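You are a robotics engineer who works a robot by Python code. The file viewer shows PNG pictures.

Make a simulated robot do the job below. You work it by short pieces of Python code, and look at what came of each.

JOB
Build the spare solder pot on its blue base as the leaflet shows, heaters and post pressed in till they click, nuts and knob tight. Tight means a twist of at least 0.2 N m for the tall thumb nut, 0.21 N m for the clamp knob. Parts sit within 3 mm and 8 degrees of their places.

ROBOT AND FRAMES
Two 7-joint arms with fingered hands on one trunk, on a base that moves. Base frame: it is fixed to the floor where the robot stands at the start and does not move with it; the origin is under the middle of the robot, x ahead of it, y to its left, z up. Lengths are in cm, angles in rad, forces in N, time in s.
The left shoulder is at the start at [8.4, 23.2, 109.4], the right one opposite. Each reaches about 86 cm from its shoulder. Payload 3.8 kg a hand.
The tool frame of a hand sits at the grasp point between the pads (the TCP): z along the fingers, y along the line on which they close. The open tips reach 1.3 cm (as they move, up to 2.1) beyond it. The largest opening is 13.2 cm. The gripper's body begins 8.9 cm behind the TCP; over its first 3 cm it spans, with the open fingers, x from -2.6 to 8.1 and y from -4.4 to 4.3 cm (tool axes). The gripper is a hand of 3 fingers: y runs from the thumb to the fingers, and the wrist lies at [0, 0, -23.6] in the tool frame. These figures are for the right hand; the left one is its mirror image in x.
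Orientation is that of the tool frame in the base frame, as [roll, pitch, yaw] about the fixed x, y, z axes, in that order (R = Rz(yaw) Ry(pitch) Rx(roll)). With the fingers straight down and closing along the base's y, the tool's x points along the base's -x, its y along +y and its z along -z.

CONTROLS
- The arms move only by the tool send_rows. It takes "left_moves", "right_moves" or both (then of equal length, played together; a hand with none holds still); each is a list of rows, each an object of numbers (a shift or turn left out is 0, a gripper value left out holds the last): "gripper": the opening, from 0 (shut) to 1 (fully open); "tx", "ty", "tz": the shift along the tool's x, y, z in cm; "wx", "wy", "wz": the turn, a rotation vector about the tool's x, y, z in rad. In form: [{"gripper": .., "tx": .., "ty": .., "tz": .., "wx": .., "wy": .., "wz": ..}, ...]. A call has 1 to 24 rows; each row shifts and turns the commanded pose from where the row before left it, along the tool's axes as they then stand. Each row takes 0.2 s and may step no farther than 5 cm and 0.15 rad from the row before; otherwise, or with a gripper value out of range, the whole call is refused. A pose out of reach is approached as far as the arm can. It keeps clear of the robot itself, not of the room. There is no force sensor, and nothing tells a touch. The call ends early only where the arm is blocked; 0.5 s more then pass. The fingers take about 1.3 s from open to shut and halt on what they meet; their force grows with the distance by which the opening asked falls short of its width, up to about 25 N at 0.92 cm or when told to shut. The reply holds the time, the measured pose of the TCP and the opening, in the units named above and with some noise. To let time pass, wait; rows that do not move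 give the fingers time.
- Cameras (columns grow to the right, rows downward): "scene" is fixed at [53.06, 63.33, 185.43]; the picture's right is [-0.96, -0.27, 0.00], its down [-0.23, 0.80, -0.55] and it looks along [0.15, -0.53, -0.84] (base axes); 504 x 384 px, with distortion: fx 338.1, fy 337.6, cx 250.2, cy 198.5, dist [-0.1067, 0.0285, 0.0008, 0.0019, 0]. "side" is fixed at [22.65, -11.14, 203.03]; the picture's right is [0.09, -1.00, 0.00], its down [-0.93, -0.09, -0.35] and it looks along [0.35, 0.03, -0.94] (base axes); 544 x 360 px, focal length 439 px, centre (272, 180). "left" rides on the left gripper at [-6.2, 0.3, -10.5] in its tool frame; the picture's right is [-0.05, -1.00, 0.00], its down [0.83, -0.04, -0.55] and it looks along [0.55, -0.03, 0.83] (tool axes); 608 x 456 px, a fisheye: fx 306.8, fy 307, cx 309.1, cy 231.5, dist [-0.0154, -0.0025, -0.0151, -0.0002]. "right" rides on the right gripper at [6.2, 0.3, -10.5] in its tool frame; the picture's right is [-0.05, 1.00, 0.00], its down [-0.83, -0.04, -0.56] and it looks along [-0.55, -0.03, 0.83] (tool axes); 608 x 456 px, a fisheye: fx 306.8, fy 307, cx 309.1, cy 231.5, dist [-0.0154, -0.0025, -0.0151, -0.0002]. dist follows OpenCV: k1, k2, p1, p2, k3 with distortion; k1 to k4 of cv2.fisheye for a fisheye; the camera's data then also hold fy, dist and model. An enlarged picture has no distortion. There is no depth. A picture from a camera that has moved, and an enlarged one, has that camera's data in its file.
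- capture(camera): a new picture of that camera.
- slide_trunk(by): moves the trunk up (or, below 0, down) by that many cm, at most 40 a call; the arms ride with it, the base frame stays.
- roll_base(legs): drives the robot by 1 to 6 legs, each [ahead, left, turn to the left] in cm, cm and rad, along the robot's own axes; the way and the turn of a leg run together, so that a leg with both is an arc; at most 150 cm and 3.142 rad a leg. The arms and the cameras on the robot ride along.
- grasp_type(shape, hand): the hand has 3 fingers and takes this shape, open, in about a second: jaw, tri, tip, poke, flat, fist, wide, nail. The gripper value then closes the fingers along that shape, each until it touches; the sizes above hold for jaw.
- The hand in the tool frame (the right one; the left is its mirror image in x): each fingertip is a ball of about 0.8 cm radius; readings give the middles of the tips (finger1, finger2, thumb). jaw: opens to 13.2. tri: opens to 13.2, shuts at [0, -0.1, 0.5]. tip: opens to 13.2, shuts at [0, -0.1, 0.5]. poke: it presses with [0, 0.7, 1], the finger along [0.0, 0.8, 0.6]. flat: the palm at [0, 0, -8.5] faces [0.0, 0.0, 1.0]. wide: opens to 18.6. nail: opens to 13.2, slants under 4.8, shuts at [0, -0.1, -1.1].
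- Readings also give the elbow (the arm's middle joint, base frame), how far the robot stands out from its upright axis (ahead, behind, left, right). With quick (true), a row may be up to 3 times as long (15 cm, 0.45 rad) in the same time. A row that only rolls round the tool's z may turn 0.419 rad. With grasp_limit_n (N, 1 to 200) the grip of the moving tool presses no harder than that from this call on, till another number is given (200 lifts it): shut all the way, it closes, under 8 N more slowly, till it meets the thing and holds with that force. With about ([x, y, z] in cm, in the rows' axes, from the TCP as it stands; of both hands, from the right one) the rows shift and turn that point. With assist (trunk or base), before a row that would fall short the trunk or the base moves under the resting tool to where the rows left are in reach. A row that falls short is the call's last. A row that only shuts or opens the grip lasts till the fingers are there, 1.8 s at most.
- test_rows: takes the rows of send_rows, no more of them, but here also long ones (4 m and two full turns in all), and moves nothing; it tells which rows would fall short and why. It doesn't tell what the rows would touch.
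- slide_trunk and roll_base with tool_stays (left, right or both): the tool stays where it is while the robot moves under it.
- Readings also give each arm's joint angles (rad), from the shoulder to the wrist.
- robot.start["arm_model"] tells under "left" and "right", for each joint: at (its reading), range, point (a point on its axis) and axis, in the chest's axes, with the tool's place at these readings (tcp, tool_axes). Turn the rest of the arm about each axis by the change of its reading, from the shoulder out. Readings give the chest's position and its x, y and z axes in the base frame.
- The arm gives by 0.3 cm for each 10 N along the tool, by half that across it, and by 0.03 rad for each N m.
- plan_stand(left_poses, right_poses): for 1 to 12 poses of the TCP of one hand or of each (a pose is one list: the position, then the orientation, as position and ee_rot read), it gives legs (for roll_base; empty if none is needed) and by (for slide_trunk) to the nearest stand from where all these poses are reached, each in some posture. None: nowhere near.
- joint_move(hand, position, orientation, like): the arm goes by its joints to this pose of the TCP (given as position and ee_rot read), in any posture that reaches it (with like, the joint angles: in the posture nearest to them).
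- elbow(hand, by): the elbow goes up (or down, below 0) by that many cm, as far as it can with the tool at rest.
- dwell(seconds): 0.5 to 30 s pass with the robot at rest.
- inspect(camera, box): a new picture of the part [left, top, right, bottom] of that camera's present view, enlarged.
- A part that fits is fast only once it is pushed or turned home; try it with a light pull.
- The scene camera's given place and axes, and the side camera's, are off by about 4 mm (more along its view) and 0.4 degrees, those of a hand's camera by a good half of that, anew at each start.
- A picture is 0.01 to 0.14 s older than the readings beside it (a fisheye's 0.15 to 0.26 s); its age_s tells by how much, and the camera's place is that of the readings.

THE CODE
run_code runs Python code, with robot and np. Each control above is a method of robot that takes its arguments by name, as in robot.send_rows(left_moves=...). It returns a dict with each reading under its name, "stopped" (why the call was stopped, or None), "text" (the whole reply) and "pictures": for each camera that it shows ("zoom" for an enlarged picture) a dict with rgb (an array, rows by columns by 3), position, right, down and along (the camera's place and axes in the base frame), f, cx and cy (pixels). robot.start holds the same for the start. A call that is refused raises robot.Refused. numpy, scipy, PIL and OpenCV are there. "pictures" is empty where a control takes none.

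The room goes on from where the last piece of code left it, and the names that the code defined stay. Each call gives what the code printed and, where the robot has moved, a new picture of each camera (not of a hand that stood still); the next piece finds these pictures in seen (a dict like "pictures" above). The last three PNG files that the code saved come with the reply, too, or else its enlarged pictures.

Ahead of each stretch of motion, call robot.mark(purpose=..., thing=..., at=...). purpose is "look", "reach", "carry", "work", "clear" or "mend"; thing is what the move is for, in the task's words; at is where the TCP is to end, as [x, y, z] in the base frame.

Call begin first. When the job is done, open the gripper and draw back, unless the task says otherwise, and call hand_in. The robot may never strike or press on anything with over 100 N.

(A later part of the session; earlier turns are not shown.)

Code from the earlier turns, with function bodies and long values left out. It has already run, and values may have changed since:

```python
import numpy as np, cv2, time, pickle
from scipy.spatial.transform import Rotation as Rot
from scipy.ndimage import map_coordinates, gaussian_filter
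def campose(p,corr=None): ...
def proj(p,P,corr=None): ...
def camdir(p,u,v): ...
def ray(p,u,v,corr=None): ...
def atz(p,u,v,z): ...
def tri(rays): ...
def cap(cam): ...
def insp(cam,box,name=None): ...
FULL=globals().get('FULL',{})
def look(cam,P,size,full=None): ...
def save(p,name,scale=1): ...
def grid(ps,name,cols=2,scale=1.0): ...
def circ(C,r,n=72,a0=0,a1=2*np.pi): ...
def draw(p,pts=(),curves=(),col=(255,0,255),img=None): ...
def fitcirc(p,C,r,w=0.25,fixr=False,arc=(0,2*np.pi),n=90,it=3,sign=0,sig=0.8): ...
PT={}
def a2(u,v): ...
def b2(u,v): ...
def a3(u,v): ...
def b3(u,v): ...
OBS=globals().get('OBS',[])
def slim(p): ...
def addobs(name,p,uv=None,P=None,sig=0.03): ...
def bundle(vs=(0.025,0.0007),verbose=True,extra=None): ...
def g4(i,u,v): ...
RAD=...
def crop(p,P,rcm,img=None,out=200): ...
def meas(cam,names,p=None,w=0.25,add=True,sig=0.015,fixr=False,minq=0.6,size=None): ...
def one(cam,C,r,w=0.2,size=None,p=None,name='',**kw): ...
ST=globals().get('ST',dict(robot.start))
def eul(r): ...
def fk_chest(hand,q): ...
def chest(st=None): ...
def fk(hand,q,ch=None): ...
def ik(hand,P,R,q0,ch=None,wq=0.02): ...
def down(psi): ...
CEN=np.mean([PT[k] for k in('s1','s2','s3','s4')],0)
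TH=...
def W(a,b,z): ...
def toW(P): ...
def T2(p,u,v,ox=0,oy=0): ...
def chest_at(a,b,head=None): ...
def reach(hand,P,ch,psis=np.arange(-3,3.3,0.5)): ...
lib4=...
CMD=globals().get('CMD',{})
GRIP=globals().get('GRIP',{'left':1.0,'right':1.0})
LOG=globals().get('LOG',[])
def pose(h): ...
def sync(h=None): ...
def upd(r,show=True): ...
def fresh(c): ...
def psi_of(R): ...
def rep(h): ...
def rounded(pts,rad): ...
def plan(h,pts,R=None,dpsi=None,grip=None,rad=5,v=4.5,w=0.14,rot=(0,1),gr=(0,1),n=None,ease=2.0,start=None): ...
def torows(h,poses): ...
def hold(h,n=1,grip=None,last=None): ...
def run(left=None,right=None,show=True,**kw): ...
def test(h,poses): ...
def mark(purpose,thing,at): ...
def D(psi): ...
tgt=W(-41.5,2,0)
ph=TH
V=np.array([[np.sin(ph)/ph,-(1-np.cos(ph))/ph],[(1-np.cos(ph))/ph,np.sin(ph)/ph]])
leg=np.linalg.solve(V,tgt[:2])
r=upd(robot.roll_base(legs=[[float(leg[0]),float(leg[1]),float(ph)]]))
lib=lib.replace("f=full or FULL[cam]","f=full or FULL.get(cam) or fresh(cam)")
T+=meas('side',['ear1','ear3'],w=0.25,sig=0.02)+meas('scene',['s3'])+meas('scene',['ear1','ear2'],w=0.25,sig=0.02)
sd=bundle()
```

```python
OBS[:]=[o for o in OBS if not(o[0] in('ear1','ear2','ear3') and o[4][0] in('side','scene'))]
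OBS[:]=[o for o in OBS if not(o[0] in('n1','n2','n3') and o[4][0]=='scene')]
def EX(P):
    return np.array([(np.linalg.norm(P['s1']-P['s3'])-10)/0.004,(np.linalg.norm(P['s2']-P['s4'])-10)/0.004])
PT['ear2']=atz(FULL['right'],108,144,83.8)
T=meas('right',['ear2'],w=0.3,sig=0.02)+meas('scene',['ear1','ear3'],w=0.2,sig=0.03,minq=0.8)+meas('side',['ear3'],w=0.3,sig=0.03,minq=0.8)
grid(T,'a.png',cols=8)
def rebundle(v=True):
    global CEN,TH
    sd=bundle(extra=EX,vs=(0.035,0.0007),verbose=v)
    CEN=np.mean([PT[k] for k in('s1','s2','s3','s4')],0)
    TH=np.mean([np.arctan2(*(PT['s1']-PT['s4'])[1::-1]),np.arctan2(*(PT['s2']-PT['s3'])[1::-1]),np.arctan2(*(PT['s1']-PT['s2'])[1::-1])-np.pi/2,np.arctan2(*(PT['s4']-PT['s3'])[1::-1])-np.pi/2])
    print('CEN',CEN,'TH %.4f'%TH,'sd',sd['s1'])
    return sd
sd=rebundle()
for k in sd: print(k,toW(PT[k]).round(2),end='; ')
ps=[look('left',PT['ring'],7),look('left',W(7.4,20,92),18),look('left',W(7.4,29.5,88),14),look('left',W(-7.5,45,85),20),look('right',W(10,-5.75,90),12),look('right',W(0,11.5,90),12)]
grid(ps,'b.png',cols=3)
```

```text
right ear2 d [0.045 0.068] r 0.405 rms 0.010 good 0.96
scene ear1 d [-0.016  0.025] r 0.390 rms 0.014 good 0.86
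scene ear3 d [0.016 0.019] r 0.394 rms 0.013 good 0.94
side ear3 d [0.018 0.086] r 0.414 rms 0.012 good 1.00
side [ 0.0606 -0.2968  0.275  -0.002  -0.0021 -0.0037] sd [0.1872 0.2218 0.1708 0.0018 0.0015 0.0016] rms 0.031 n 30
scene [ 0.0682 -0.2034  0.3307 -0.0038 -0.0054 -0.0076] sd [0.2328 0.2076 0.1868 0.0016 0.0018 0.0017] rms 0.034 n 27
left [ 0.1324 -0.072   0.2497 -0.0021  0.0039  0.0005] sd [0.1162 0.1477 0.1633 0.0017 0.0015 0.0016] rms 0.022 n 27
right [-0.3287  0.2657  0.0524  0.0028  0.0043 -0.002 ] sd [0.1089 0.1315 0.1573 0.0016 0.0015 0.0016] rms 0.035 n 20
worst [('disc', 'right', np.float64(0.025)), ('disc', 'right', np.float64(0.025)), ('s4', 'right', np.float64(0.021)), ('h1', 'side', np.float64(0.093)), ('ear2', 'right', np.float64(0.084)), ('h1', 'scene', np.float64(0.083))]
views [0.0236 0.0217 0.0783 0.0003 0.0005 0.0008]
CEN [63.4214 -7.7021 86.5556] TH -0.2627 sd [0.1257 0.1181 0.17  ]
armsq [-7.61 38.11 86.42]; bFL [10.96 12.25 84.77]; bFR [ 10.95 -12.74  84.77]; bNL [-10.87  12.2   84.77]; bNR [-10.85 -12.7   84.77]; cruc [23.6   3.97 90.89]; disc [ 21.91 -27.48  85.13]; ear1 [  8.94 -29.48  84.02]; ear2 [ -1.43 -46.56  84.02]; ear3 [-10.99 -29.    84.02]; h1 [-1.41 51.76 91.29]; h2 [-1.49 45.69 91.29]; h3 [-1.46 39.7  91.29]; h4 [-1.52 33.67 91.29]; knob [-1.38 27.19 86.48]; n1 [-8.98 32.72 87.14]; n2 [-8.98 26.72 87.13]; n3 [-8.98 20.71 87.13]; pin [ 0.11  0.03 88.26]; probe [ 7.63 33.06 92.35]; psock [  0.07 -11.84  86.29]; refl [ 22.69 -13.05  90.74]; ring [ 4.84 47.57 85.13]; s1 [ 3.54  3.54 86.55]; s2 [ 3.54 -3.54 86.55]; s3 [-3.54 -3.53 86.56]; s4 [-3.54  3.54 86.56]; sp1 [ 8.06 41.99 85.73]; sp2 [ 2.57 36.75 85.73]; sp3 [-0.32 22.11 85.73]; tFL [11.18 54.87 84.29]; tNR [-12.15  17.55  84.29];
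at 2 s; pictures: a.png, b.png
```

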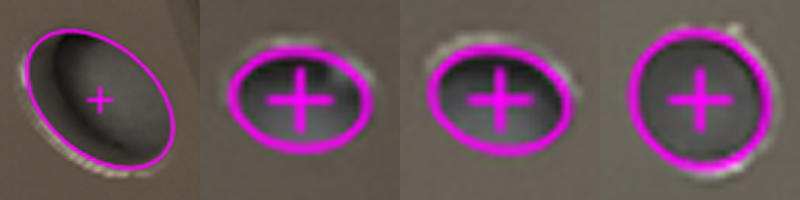

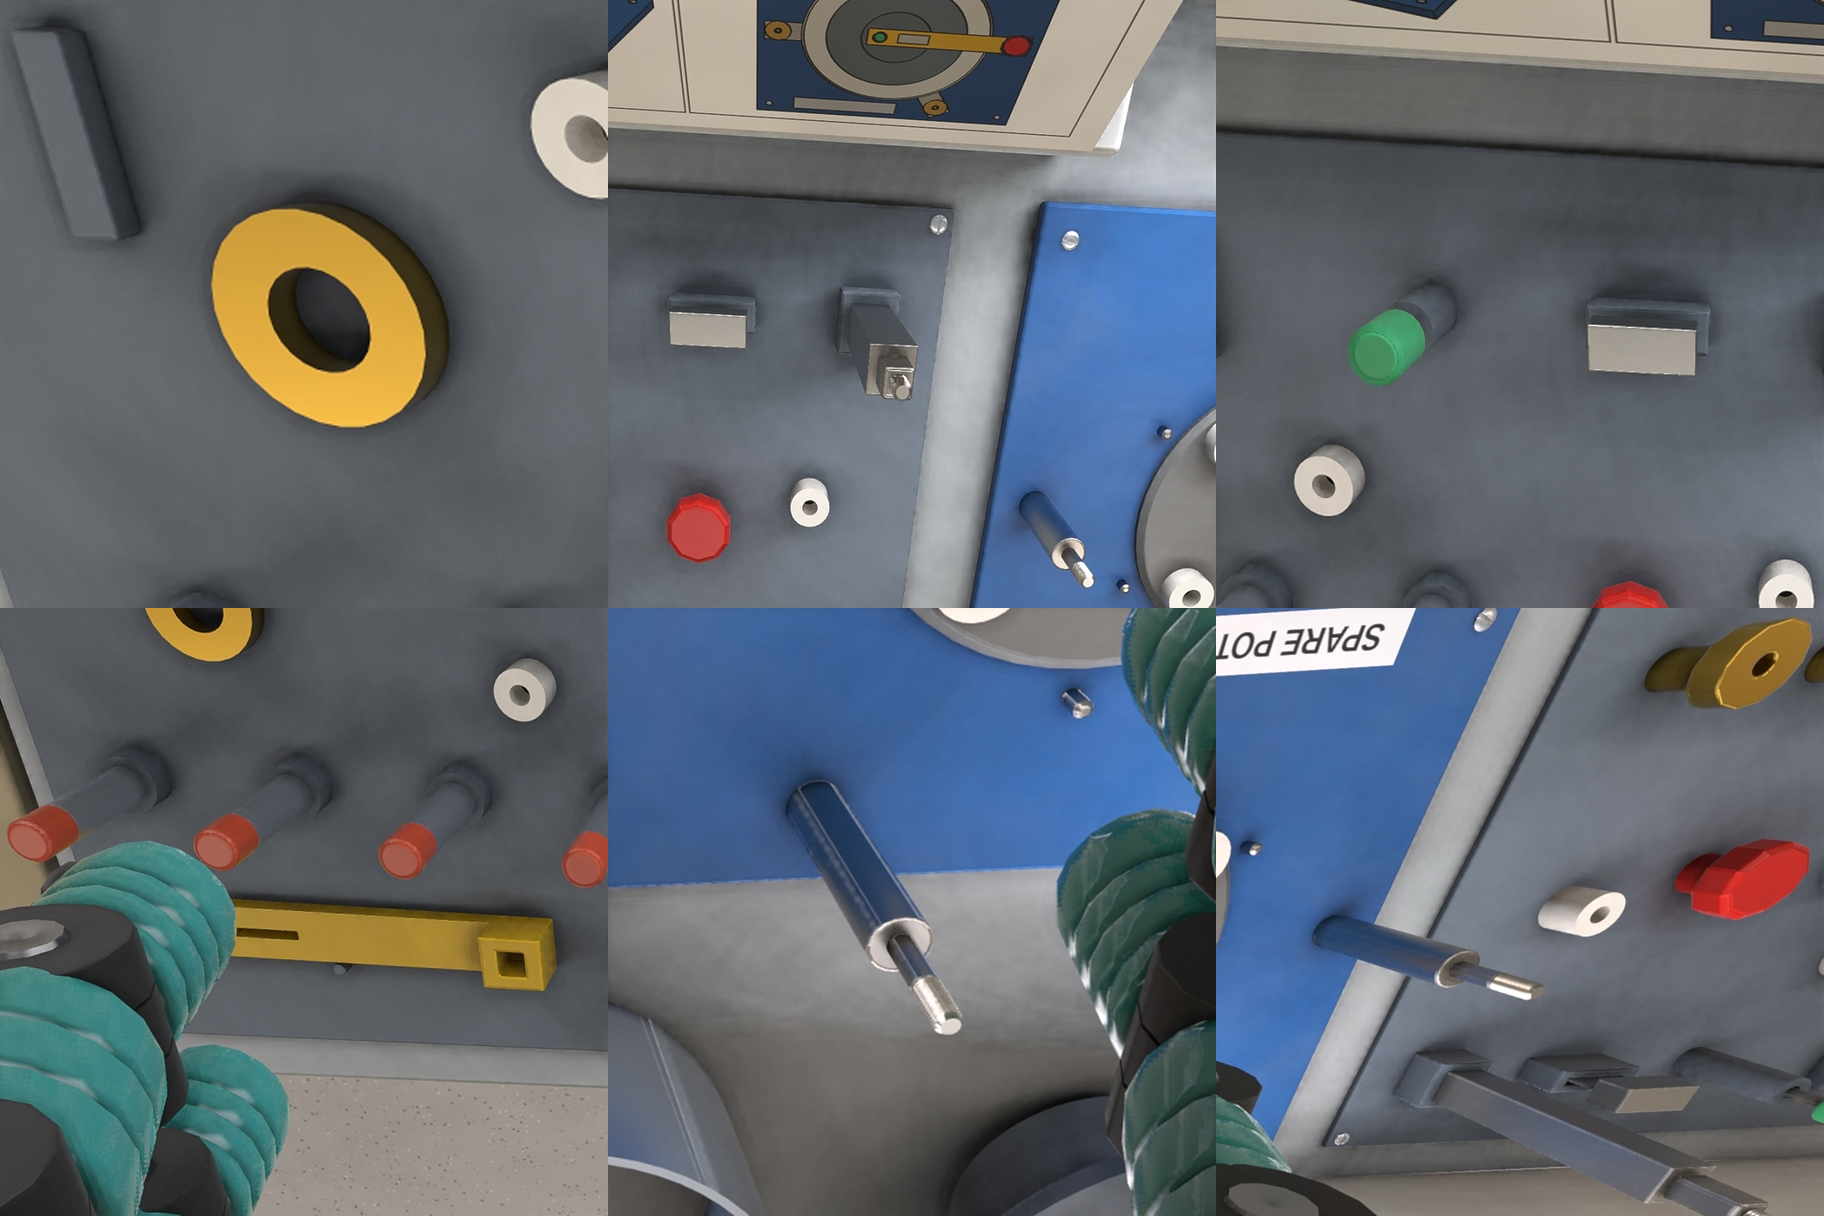

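```python
STUD={'L':(0,11.5),'F':(9.959,-5.75),'N':(-9.959,-5.75)}
def zscan(p,ab,r,zs,arc=(0,2*np.pi),sig=1.0):
    g=gaussian_filter(p['rgb'].astype(float),(sig,sig,0)); out=[]
    for z in zs:
        C=np.r_[ab[:2],z]; v=[]
        for rr in (r-0.02,r+0.02):
            uv=proj(p,circ(C,rr,80,*arc))-0.5
            v.append(np.stack([map_coordinates(g[...,c],[uv[:,1],uv[:,0]],order=1,mode='nearest') for c in range(3)],-1))
        out.append(np.linalg.norm(v[0]-v[1],axis=1).mean())
    return np.array(out)
def ruler(p,xy,zs,r=0):
    im=p['rgb'].copy()
    for z in zs:
        im=draw(p,[],[circ(np.r_[xy[:2],z],r)],img=im,col=(255,0,255) if abs(z-round(z))<1e-6 else (0,255,0))
    return im
pF=look('right',W(*STUD['F'],93),5); pL=look('right',W(*STUD['L'],93),5); pL2=look('left',W(*STUD['L'],93),5); pN=look('left',W(*STUD['N'],93),5); pF2=look('left',W(*STUD['F'],93),5);pP=look('right',W(0,0,87),5)
grid([pF,pL,pL2,pN,pF2,pP],'a.png',cols=3)
```

```text
at 2 s; pictures: a.png
```

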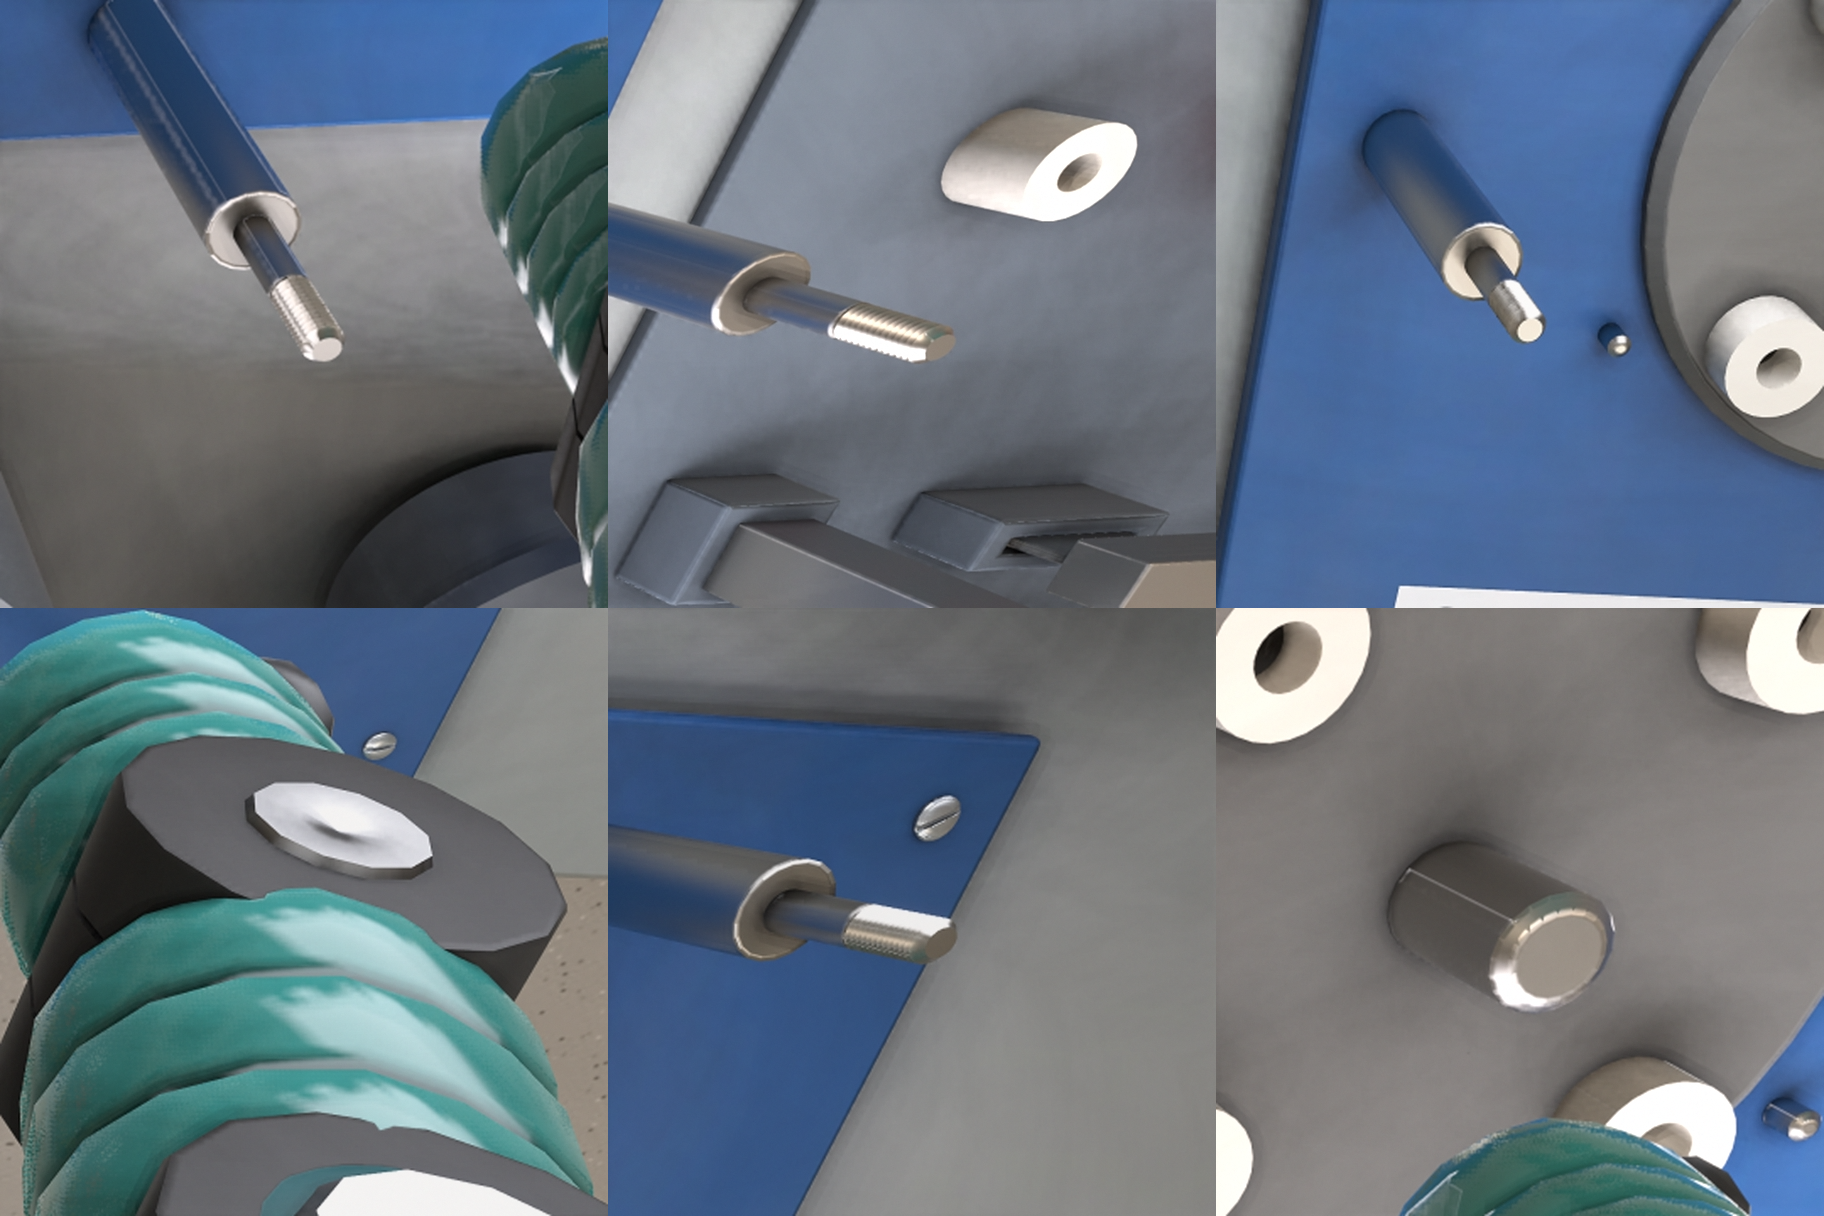

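```python
for n,o in {'stF':[(pF,323,349),(pF2,330,334)],'shF':[(pF,252,231),(pF2,177,301)],'stL':[(pL,331,346),(pL2,314,330)],'shL':[(pL,153,293),(pL2,266,261)]}.items():
    PT[n],e=tri([ray(*x) for x in o]); print(n,toW(PT[n]),e)
o,d=ray(pP,343,350); P=tri([(o,d),(W(0,0,0),np.array([0,0,1.]))]); print('pin',P)
def best(p,P,r,z0,z1,arc=(0,2*np.pi)):
    zs=np.arange(z0,z1,0.01); s=zscan(p,P,r,zs,arc); return round(zs[s.argmax()],2),round(s.max(),1)
def facing(p,P,half=1.2):
    o,_=campose(p); a=np.arctan2(o[1]-P[1],o[0]-P[0]); return (a-half,a+half)
T=[]
for cam,n,r,z0,z1 in [('right','disc',2.8,83,84.6),('left','ring',1.8,83.5,84.8),('left','sp1',0.9,83.5,85),('right','sp3',0.9,83.5,85),('right','s2',1.05,84.8,86),('right','refl',6.6,83,85)]:
    p=look(cam,PT[n]-[0,0,0.6 if n!='refl' else 4],max(5,r*2.8)); z,s=best(p,PT[n],r,z0,z1,facing(p,PT[n])); print(n,'bottom',z,s,'height',round(PT[n][2]-z,2))
    T.append(draw(p,[],[circ(np.r_[PT[n][:2],z],r),circ(PT[n],r)]))
grid(T,'a.png',cols=3,scale=0.8)
```

```text
stF [10.0454 -5.7339 94.0158] [0.025, 0.025]
shF [10.0407 -5.7271 91.0507] [0.006, 0.006]
stL [ 0.0434 11.5293 94.0723] [0.008, 0.008]
shL [ 0.0454 11.5342 91.0441] [0.003, 0.003]
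pin (array([63.4371, -7.7158, 88.571 ]), [0.021, 0.021])
disc bottom 83.61 7.7 height 1.52
ring bottom 84.23 21.4 height 0.9
sp1 bottom 84.27 36.0 height 1.46
sp3 bottom 84.08 50.8 height 1.65
s2 bottom 85.42 23.2 height 1.13
refl bottom 83.55 7.2 height 7.19
at 2 s; pictures: a.png
```

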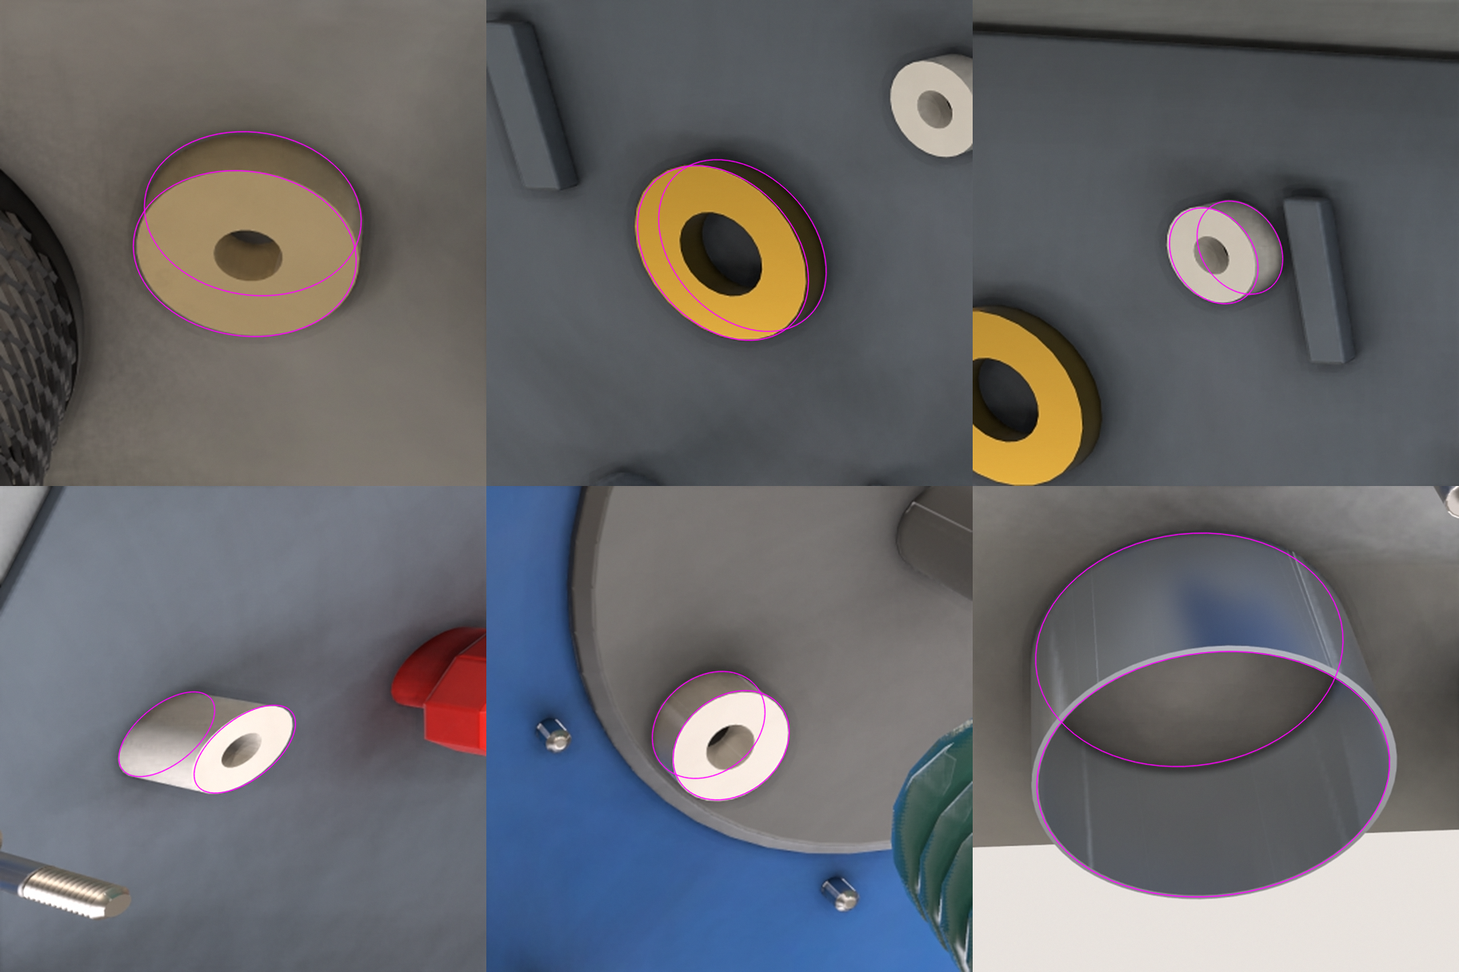

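```python
sync()
pr=plan('right',[W(18,-26.5,106),PT['disc']*[1,1,0]+[0,0,95]],R=D(-np.pi/2),grip=0.56,rad=10)
pl=plan('left',[W(4.5,45,110),PT['ring']*[1,1,0]+[0,0,97]],R=D(np.pi/2),grip=0.38,rad=10)
n=max(len(pr),len(pl))
pr=plan('right',[W(18,-26.5,106),PT['disc']*[1,1,0]+[0,0,95]],R=D(-np.pi/2),grip=0.56,rad=10,n=n)
pl=plan('left',[W(4.5,45,110),PT['ring']*[1,1,0]+[0,0,97]],R=D(np.pi/2),grip=0.38,rad=10,n=n)
a=test('right',pr); b=test('left',pl); print(a.keys())
```

```text
right 14 rows: every row is in reach
right fingertips at the last pose, as now bent (base frame): [[84.9, -40.6, 94.5], [84.2, -43.0, 94.5], [70.2, -37.9, 94.6]]
left 14 rows: every row is in reach
left fingertips at the last pose, as now bent (base frame): [[73.5, 39.9, 96.4], [72.8, 37.6, 96.5], [87.5, 34.9, 96.6]]
dict_keys(['stopped', 'text', 'every row is in reach', 'right fingertips at the last pose, as now bent (base frame)', 'pictures'])
at 2 s; pictures: scene, side
```

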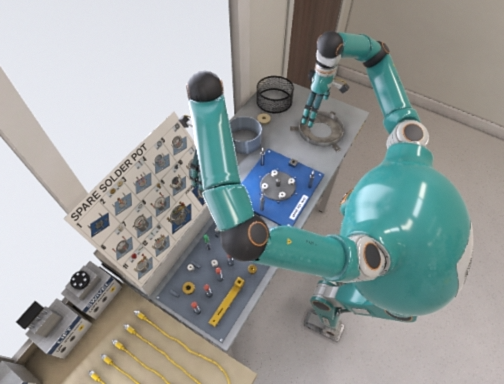

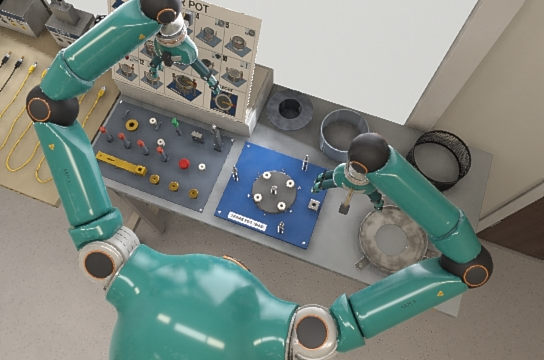

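```python
mark('reach','beige disc and brass ring',pr[-1][0])
r=run(left=pl,right=pr); print(r['text'])
for h in('left','right'): CMD[h]=CMD[h]
```

```text
left W[ 4.79 47.55 97.03] psi 1.573 tilt [-0.0011 -0.0018] gap 4.96 | meas-cmd W[-0.06 -0.03  0.03] rot [-0.0018  0.0011  0.0025] | q [ 2.41  1.81 -1.83  1.7  -1.27  1.62  0.35] t 5.4
right W[ 21.84 -27.51  94.86] psi -1.574 tilt [-0.0019 -0.0047] gap 7.12 | meas-cmd W[-0.07 -0.03 -0.14] rot [-0.0047  0.0019 -0.0031] | q [ 2.1   1.1  -1.42  1.08  1.77 -1.66  0.45] t 5.4
time: 5.4
left_position: [80.39, 36.97, 97.03]
left_ee_rot: [3.141, -0.002, -1.831]
left_finger_gap: 4.96
left_shape: jaw
left_fingertips: [[-1.09, 3.29, 0.51], [1.14, 3.36, 0.57], [0.01, -3.32, 0.46]]
left_joint angles: [2.414, 1.81, -1.826, 1.702, -1.271, 1.616, 0.353]
left_elbow: [54.43, 51.62, 118.12]
right_position: [77.37, -39.94, 94.86]
right_ee_rot: [-3.141, 0.005, 1.305]
right_finger_gap: 7.12
right_shape: jaw
right_fingertips: [[1.21, 4.25, 0.48], [-1.24, 4.26, 0.48], [-0.01, -4.44, 0.35]]
right_joint angles: [2.098, 1.098, -1.424, 1.08, 1.766, -1.663, 0.45]
right_elbow: [47.75, -42.52, 115.4]
left joints allow a turn about the tool's z of: [3.316, -2.618]
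right joints allow a turn about the tool's z of: [2.618, -3.316]
trunk travel left (down, up): [-37.5, 10.7]
robot x, y, heading: [23.72, 5.37, -0.263]
stands out: [70.8, 28.0, 60.0, 46.6]
chest position: [27.74, 4.16, 107.37]
chest axes: [[0.8616, -0.2346, -0.4502], [0.2626, 0.9649, -0.0001], [0.4344, -0.1182, 0.8929]]
at 5 s; pictures: scene, right, left, side
```

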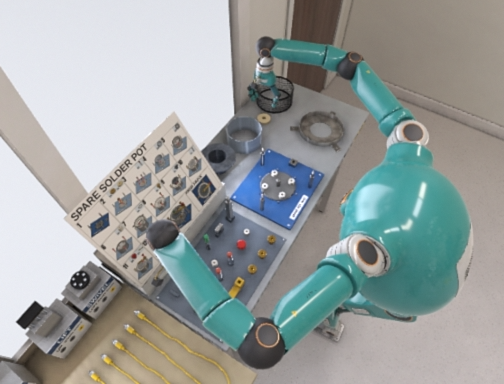

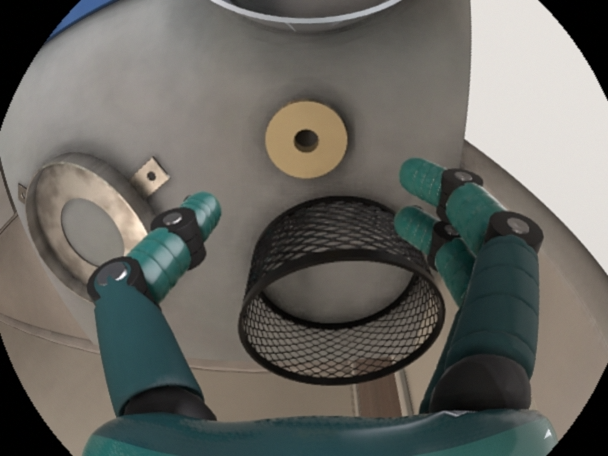

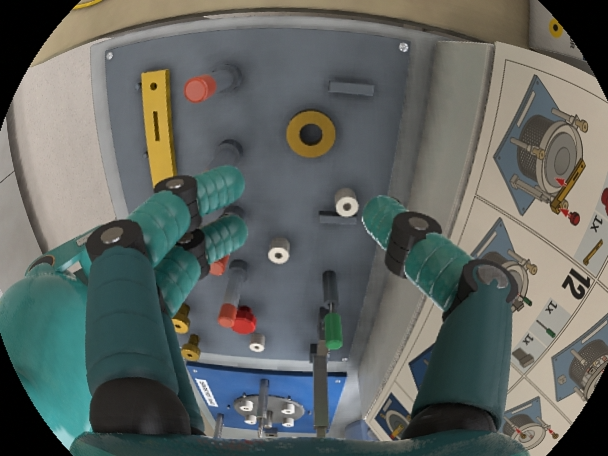

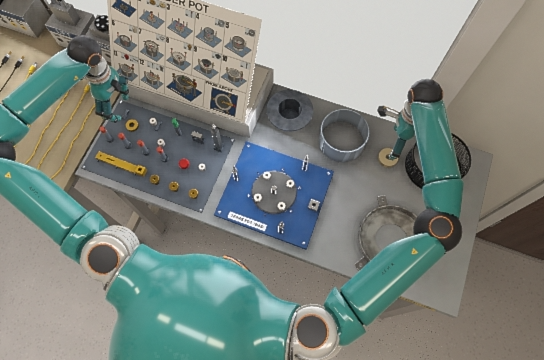

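```python
fresh('left');fresh('right')
def tool(h,P): p,R=pose(h); return (np.array(P)-p)@R
def onplane(h,p,u,v,ax,val):
    o,d=ray(p,u,v); c,R=pose(h); o=(o-c)@R; d=d@R; return o+d*(val-o[ax])/d[ax]
for u,v,x in [(464,176,2.1),(521,225,2.2),(173,218,1.0),(113,272,1.1)]: print('right',onplane('right',FULL['right'],u,v,0,x).round(2))
for u,v,x in [(174,185,-2.05),(108,235,-2.2),(418,222,-1.0),(494,277,-1.1)]: print('left',onplane('left',FULL['left'],u,v,0,x).round(2))
RAD['refl']=6.6
T=meas('right',['disc'],w=0.4)+meas('right',['ear1'],w=0.3,sig=0.02)+meas('left',['ring','sp1','sp2','sp3'],w=0.35)+meas('left',['s1','s2','s3','s4'],w=0.4,sig=0.03)
grid(T,'a.png',cols=8)
sd=rebundle()
for k in ['disc','ring','sp1','h1']: print(k,PT[k],toW(PT[k]).round(2))
```

```text
right [ 2.1   5.29 -1.71]
right [ 2.2   5.53 -5.05]
right [ 1.   -5.03 -1.91]
right [ 1.1  -5.9  -5.02]
left [-2.05  4.09 -1.71]
left [-2.2   4.75 -4.81]
left [-1.   -4.   -1.62]
left [-1.1  -5.56 -4.56]
right disc d [-0.442 -0.057] r 2.817 rms 0.004 good 0.97
right ear1 d [0.017 0.352] r 0.714 rms 0.017 good 0.49
left ring d [ 0.405 -0.268] r 1.800 rms 0.003 good 1.00
left sp1 d [ 0.204 -0.105] r 0.631 rms 0.016 good 0.44
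left sp2 d [ 0.156 -0.162] r 0.633 rms 0.017 good 0.48
left sp3 d [ 0.142 -0.215] r 0.631 rms 0.017 good 0.46
left s1 d [ 0.204 -0.245] r 0.749 rms 0.018 good 0.40
left s2 d [ 0.287 -0.149] r 0.886 rms 0.020 good 0.31
left s3 d [ 0.038 -0.392] r 0.758 rms 0.020 good 0.53
left s4 d [ 0.093 -0.274] r 0.745 rms 0.017 good 0.40
side [-0.3069 -0.3465  0.2486 -0.0018  0.0002  0.0018] sd [0.1674 0.213  0.1624 0.0017 0.0013 0.0008] rms 0.032 n 30
scene [-0.3638 -0.115   0.3005 -0.0028 -0.0025 -0.0022] sd [0.1938 0.1953 0.1578 0.0015 0.0016 0.001 ] rms 0.035 n 27
left [ 0.0242 -0.1838  0.0989 -0.0018  0.0013  0.0057] sd [0.0612 0.1033 0.1434 0.0016 0.0013 0.0009] rms 0.022 n 28
right [-0.1187  0.2019 -0.0878  0.0021  0.0013  0.0026] sd [0.0498 0.101  0.1414 0.0015 0.0013 0.0011] rms 0.041 n 21
worst [('disc', 'right', np.float64(0.037)), ('disc', 'right', np.float64(0.031)), ('s4', 'right', np.float64(0.025)), ('ear2', 'right', np.float64(0.105)), ('h1', 'side', np.float64(0.093)), ('ear1', 'right', np.float64(0.091))]
views [0.0676 0.0405 0.0836 0.0007 0.001  0.0011]
CEN [63.4496 -7.6087 86.6495] TH -0.2686 sd [0.0317 0.0353 0.1667]
disc [ 77.2548 -39.9027  85.2752] [ 21.88 -27.47  85.28]
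ring [80.7393 36.9477 85.2165] [ 4.85 47.55 85.22]
sp1 [82.361  30.7154 85.8137] [ 8.06 41.97 85.81]
h1 [75.8216 42.6469 91.373 ] [-1.41 51.74 91.37]
at 5 s; pictures: a.png
```

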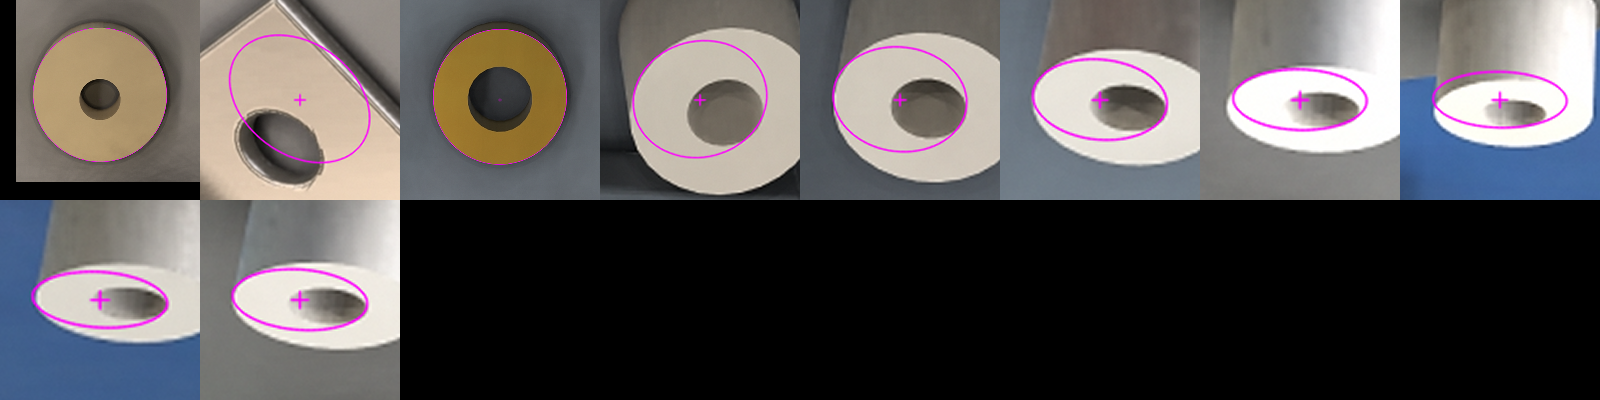

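```python
T=meas('right',['disc'],w=0.2)+meas('right',['ear1'],w=0.2,sig=0.02)+meas('left',['ring','sp1','sp2','sp3'],w=0.2)+meas('left',['s1','s2','s3','s4'],w=0.25,sig=0.04)
T+=meas('side',['ear1'],w=0.2,sig=0.03,minq=0.8)+meas('scene',['ear2'],w=0.2,sig=0.03,minq=0.8)
grid(T,'a.png',cols=8)
sd=rebundle()
for k in ['disc','ring','sp1','h1']: print(k,PT[k],toW(PT[k]).round(2))
for h in('left','right'):
    p,R,_,_=fk(h,ST[h+'_joint angles']); print(h,'fk-read',p-pose(h)[0],'cam in tool',tool(h,FULL[h]['position']))
```

```text
right disc d [-0.044 -0.017] r 2.809 rms 0.004 good 0.98
right ear1 d [-0.114 -0.017] r 0.431 rms 0.015 good 0.97
left ring d [ 0.028 -0.026] r 1.798 rms 0.003 good 1.00
left sp1 d [ 0.042 -0.052] r 0.901 rms 0.002 good 1.00
left sp2 d [ 0.024 -0.076] r 0.901 rms 0.003 good 1.00
left sp3 d [ 0.01  -0.135] r 0.902 rms 0.004 good 0.98
left s1 d [ 0.029 -0.22 ] r 1.054 rms 0.008 good 0.93
left s2 d [ 0.017 -0.278] r 1.057 rms 0.009 good 0.96
left s3 d [ 0.011 -0.219] r 1.058 rms 0.009 good 0.93
left s4 d [ 0.015 -0.178] r 1.053 rms 0.008 good 0.97
side ear1 d [-0.012  0.006] r 0.402 rms 0.009 good 1.00
scene ear2 d [-0.025  0.015] r 0.392 rms 0.015 good 0.80
side [-0.2895 -0.3427  0.2589 -0.0017  0.0001  0.0019] sd [0.1563 0.2061 0.1612 0.0016 0.0012 0.0008] rms 0.031 n 31
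scene [-0.3684 -0.1765  0.2982 -0.0033 -0.0025 -0.0022] sd [0.166  0.1835 0.1566 0.0014 0.0014 0.0009] rms 0.034 n 28
left [ 0.0238 -0.1647  0.1092 -0.0012  0.0011  0.006 ] sd [0.0595 0.0973 0.1388 0.001  0.0012 0.0008] rms 0.019 n 35
right [-0.1265  0.1856 -0.085   0.0018  0.0017  0.0032] sd [0.0459 0.0998 0.1408 0.0015 0.0011 0.001 ] rms 0.041 n 22
worst [('disc', 'right', np.float64(0.04)), ('disc', 'right', np.float64(0.027)), ('s4', 'right', np.float64(0.024)), ('ear2', 'right', np.float64(0.111)), ('h1', 'side', np.float64(0.093)), ('ear1', 'right', np.float64(0.089))]
views [0.0692 0.0508 0.0866 0.0008 0.0011 0.001 ]
CEN [63.4513 -7.6049 86.6659] TH -0.2687 sd [0.0309 0.0332 0.1659]
disc [ 77.2599 -39.8965  85.2717] [ 21.89 -27.47  85.27]
ring [80.7391 36.9468 85.2349] [ 4.84 47.54 85.23]
sp1 [82.3613 30.7115 85.8403] [ 8.06 41.96 85.84]
h1 [75.8231 42.64   91.3978] [-1.41 51.73 91.4 ]
left fk-read [ 0.0913 -0.1531 -0.1878] cam in tool [ -6.1459   0.1267 -10.3222]
right fk-read [ 0.174  -0.0769  0.0404] cam in tool [  6.2459   0.4035 -10.6116]
at 5 s; pictures: a.png
```

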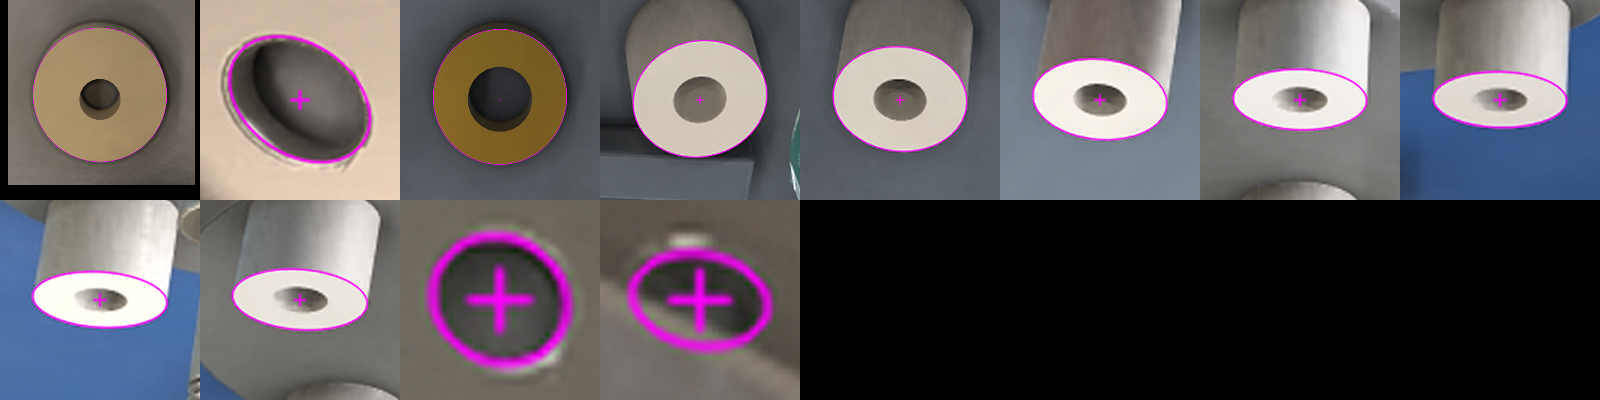

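```python
for h in('left','right'):
    p=r['pictures'].get(h)
    if p is not None: print(h,'with move',p['position'],tool(h,p['position']),'later',FULL[h]['position'],'seen',seen[h]['position'] if h in seen else None)
r2=upd(robot.dwell(seconds=0.5)); rep('left'); rep('right')
for h in('left','right'): print(h,fresh(h)['position'],tool(h,FULL[h]['position']),ST[h+'_fingertips'])
```

```text
left W[ 4.49 47.45 97.07] psi 1.577 tilt [-0.0011 -0.0018] gap 4.98 | meas-cmd W[-0.06 -0.05  0.07] rot [-0.0018  0.0011  0.0005] | q [ 2.42  1.81 -1.83  1.7  -1.27  1.62  0.35] t 5.9
right W[ 21.99 -27.47  94.9 ] psi -1.566 tilt [-0.0019 -0.0047] gap 7.33 | meas-cmd W[-0.08 -0.02 -0.1 ] rot [-0.0047  0.0019 -0.0011] | q [ 2.1   1.1  -1.42  1.08  1.77 -1.66  0.45] t 5.9
left [ 81.85  42.94 107.38] [ -6.1457   0.139  -10.3222] [[-1.09, 3.29, 0.51], [1.14, 3.36, 0.57], [-0.08, -3.38, 0.38]]
right [ 79.44 -33.84 105.44] [  6.3689   0.4138 -10.5722] [[1.19, 4.48, 0.47], [-1.17, 4.55, 0.46], [0.01, -4.62, 0.46]]
at 6 s; pictures: scene, side
```

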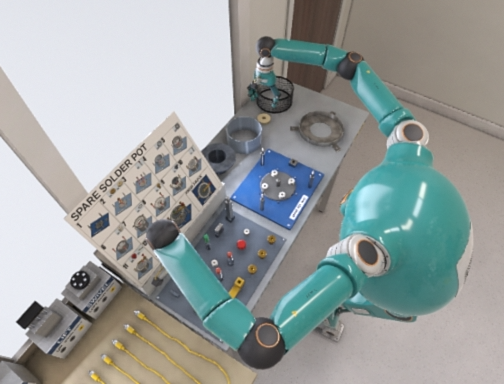

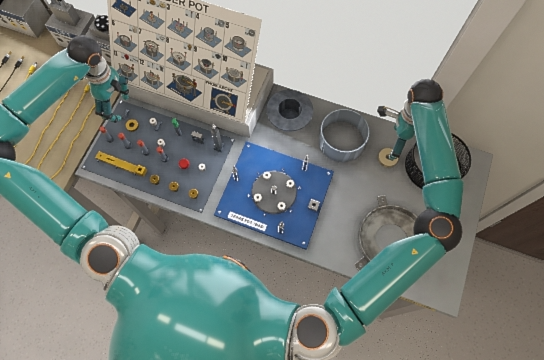

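```python
NOM={'right':np.array([6.2,0.3,-10.5]),'left':np.array([-6.2,0.3,-10.5])}
def toolcam(p,h):
    """the picture's camera data in the tool frame (nominal mount)"""
    s=1 if h=='right' else -1
    q=dict(p); q['position']=NOM[h].copy()
    q['right']=np.array([-0.0531*s,0.9986*s,0]); q['down']=np.array([-0.8311*s,-0.0442,-0.5544]); q['along']=np.array([-0.5536*s,-0.0295,0.8323])
    return q
def sil(p,C,r,n=60):
    o,_=campose(p); d=np.array(C)-o; L=np.linalg.norm(d); d/=L
    e1=np.cross(d,[0,1,0]); e1/=np.linalg.norm(e1); e2=np.cross(d,e1); a=np.linspace(0,2*np.pi,n,endpoint=False)
    return np.array(C)-d*r*r/L+r*np.sqrt(1-r*r/L/L)*(np.outer(np.cos(a),e1)+np.outer(np.sin(a),e2))
ims=[];TP={}
for h in('right','left'):
    f=toolcam(FULL[h],h)
    print(h,[ (pose(h)[1].T@FULL[h][k]).round(4) for k in('right','down','along')])
    for i,t in enumerate(ST[h+'_fingertips']):
        q=toolcam(look(h,np.array(t),3.6,full=f),h); TP[h,i]=q
        ims.append(draw(q,[t],[sil(q,t,0.8)]))
grid(ims,'a.png',cols=3,scale=0.8)
```

```text
right [array([-0.0487,  0.9987, -0.0013]), array([-0.8312, -0.0412, -0.5544]), array([-0.5539, -0.0259,  0.8322])]
left [array([-0.0506, -0.9987,  0.0008]), array([ 0.831 , -0.0425, -0.5547]), array([ 0.5541, -0.0274,  0.8321])]
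at 6 s; pictures: a.png
```

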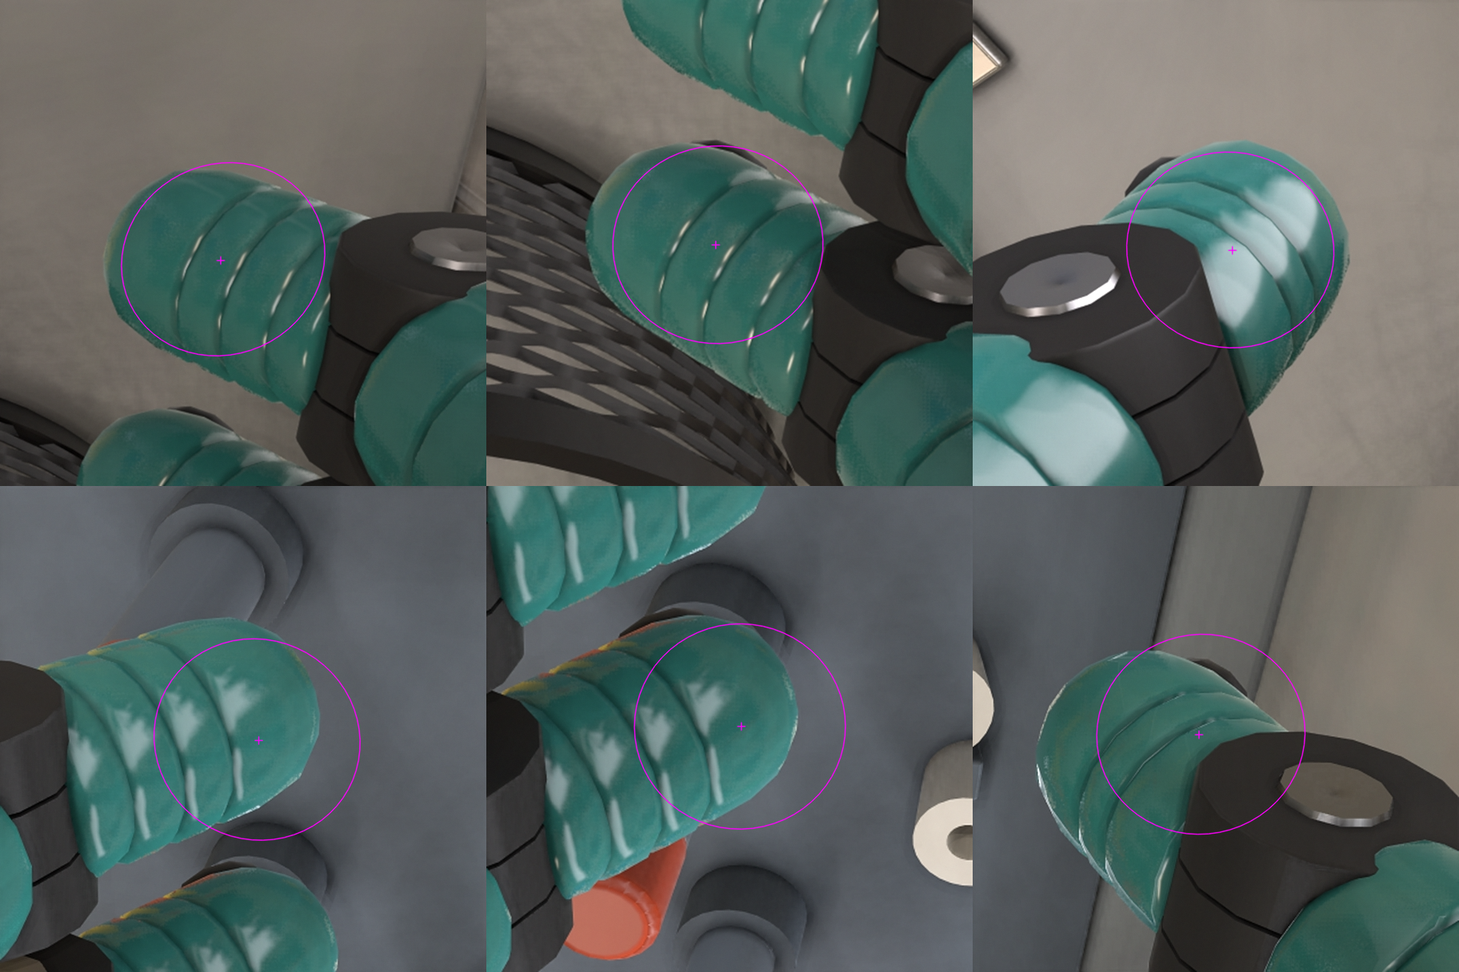

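```python
def toolcam(p,h):
    s=1 if h=='right' else -1
    q=dict(p); q['position']=NOM[h].copy()
    q['right']=np.array([-0.0520,0.9986*s,0]); q['down']=np.array([-0.8311*s,-0.0433,-0.5545]); q['along']=np.array([-0.5537*s,-0.0288,0.8322])
    return q
ims=[]
for h in('right','left'):
    f=toolcam(fresh(h),h)
    for i,t in enumerate(ST[h+'_fingertips']):
        q=toolcam(look(h,np.array(t),3.6,full=f),h); TP[h,i]=q
        ims.append(draw(q,[t],[sil(q,t,0.8)]))
grid(ims,'a.png',cols=3,scale=0.8)
```

```text
at 6 s; pictures: a.png
```

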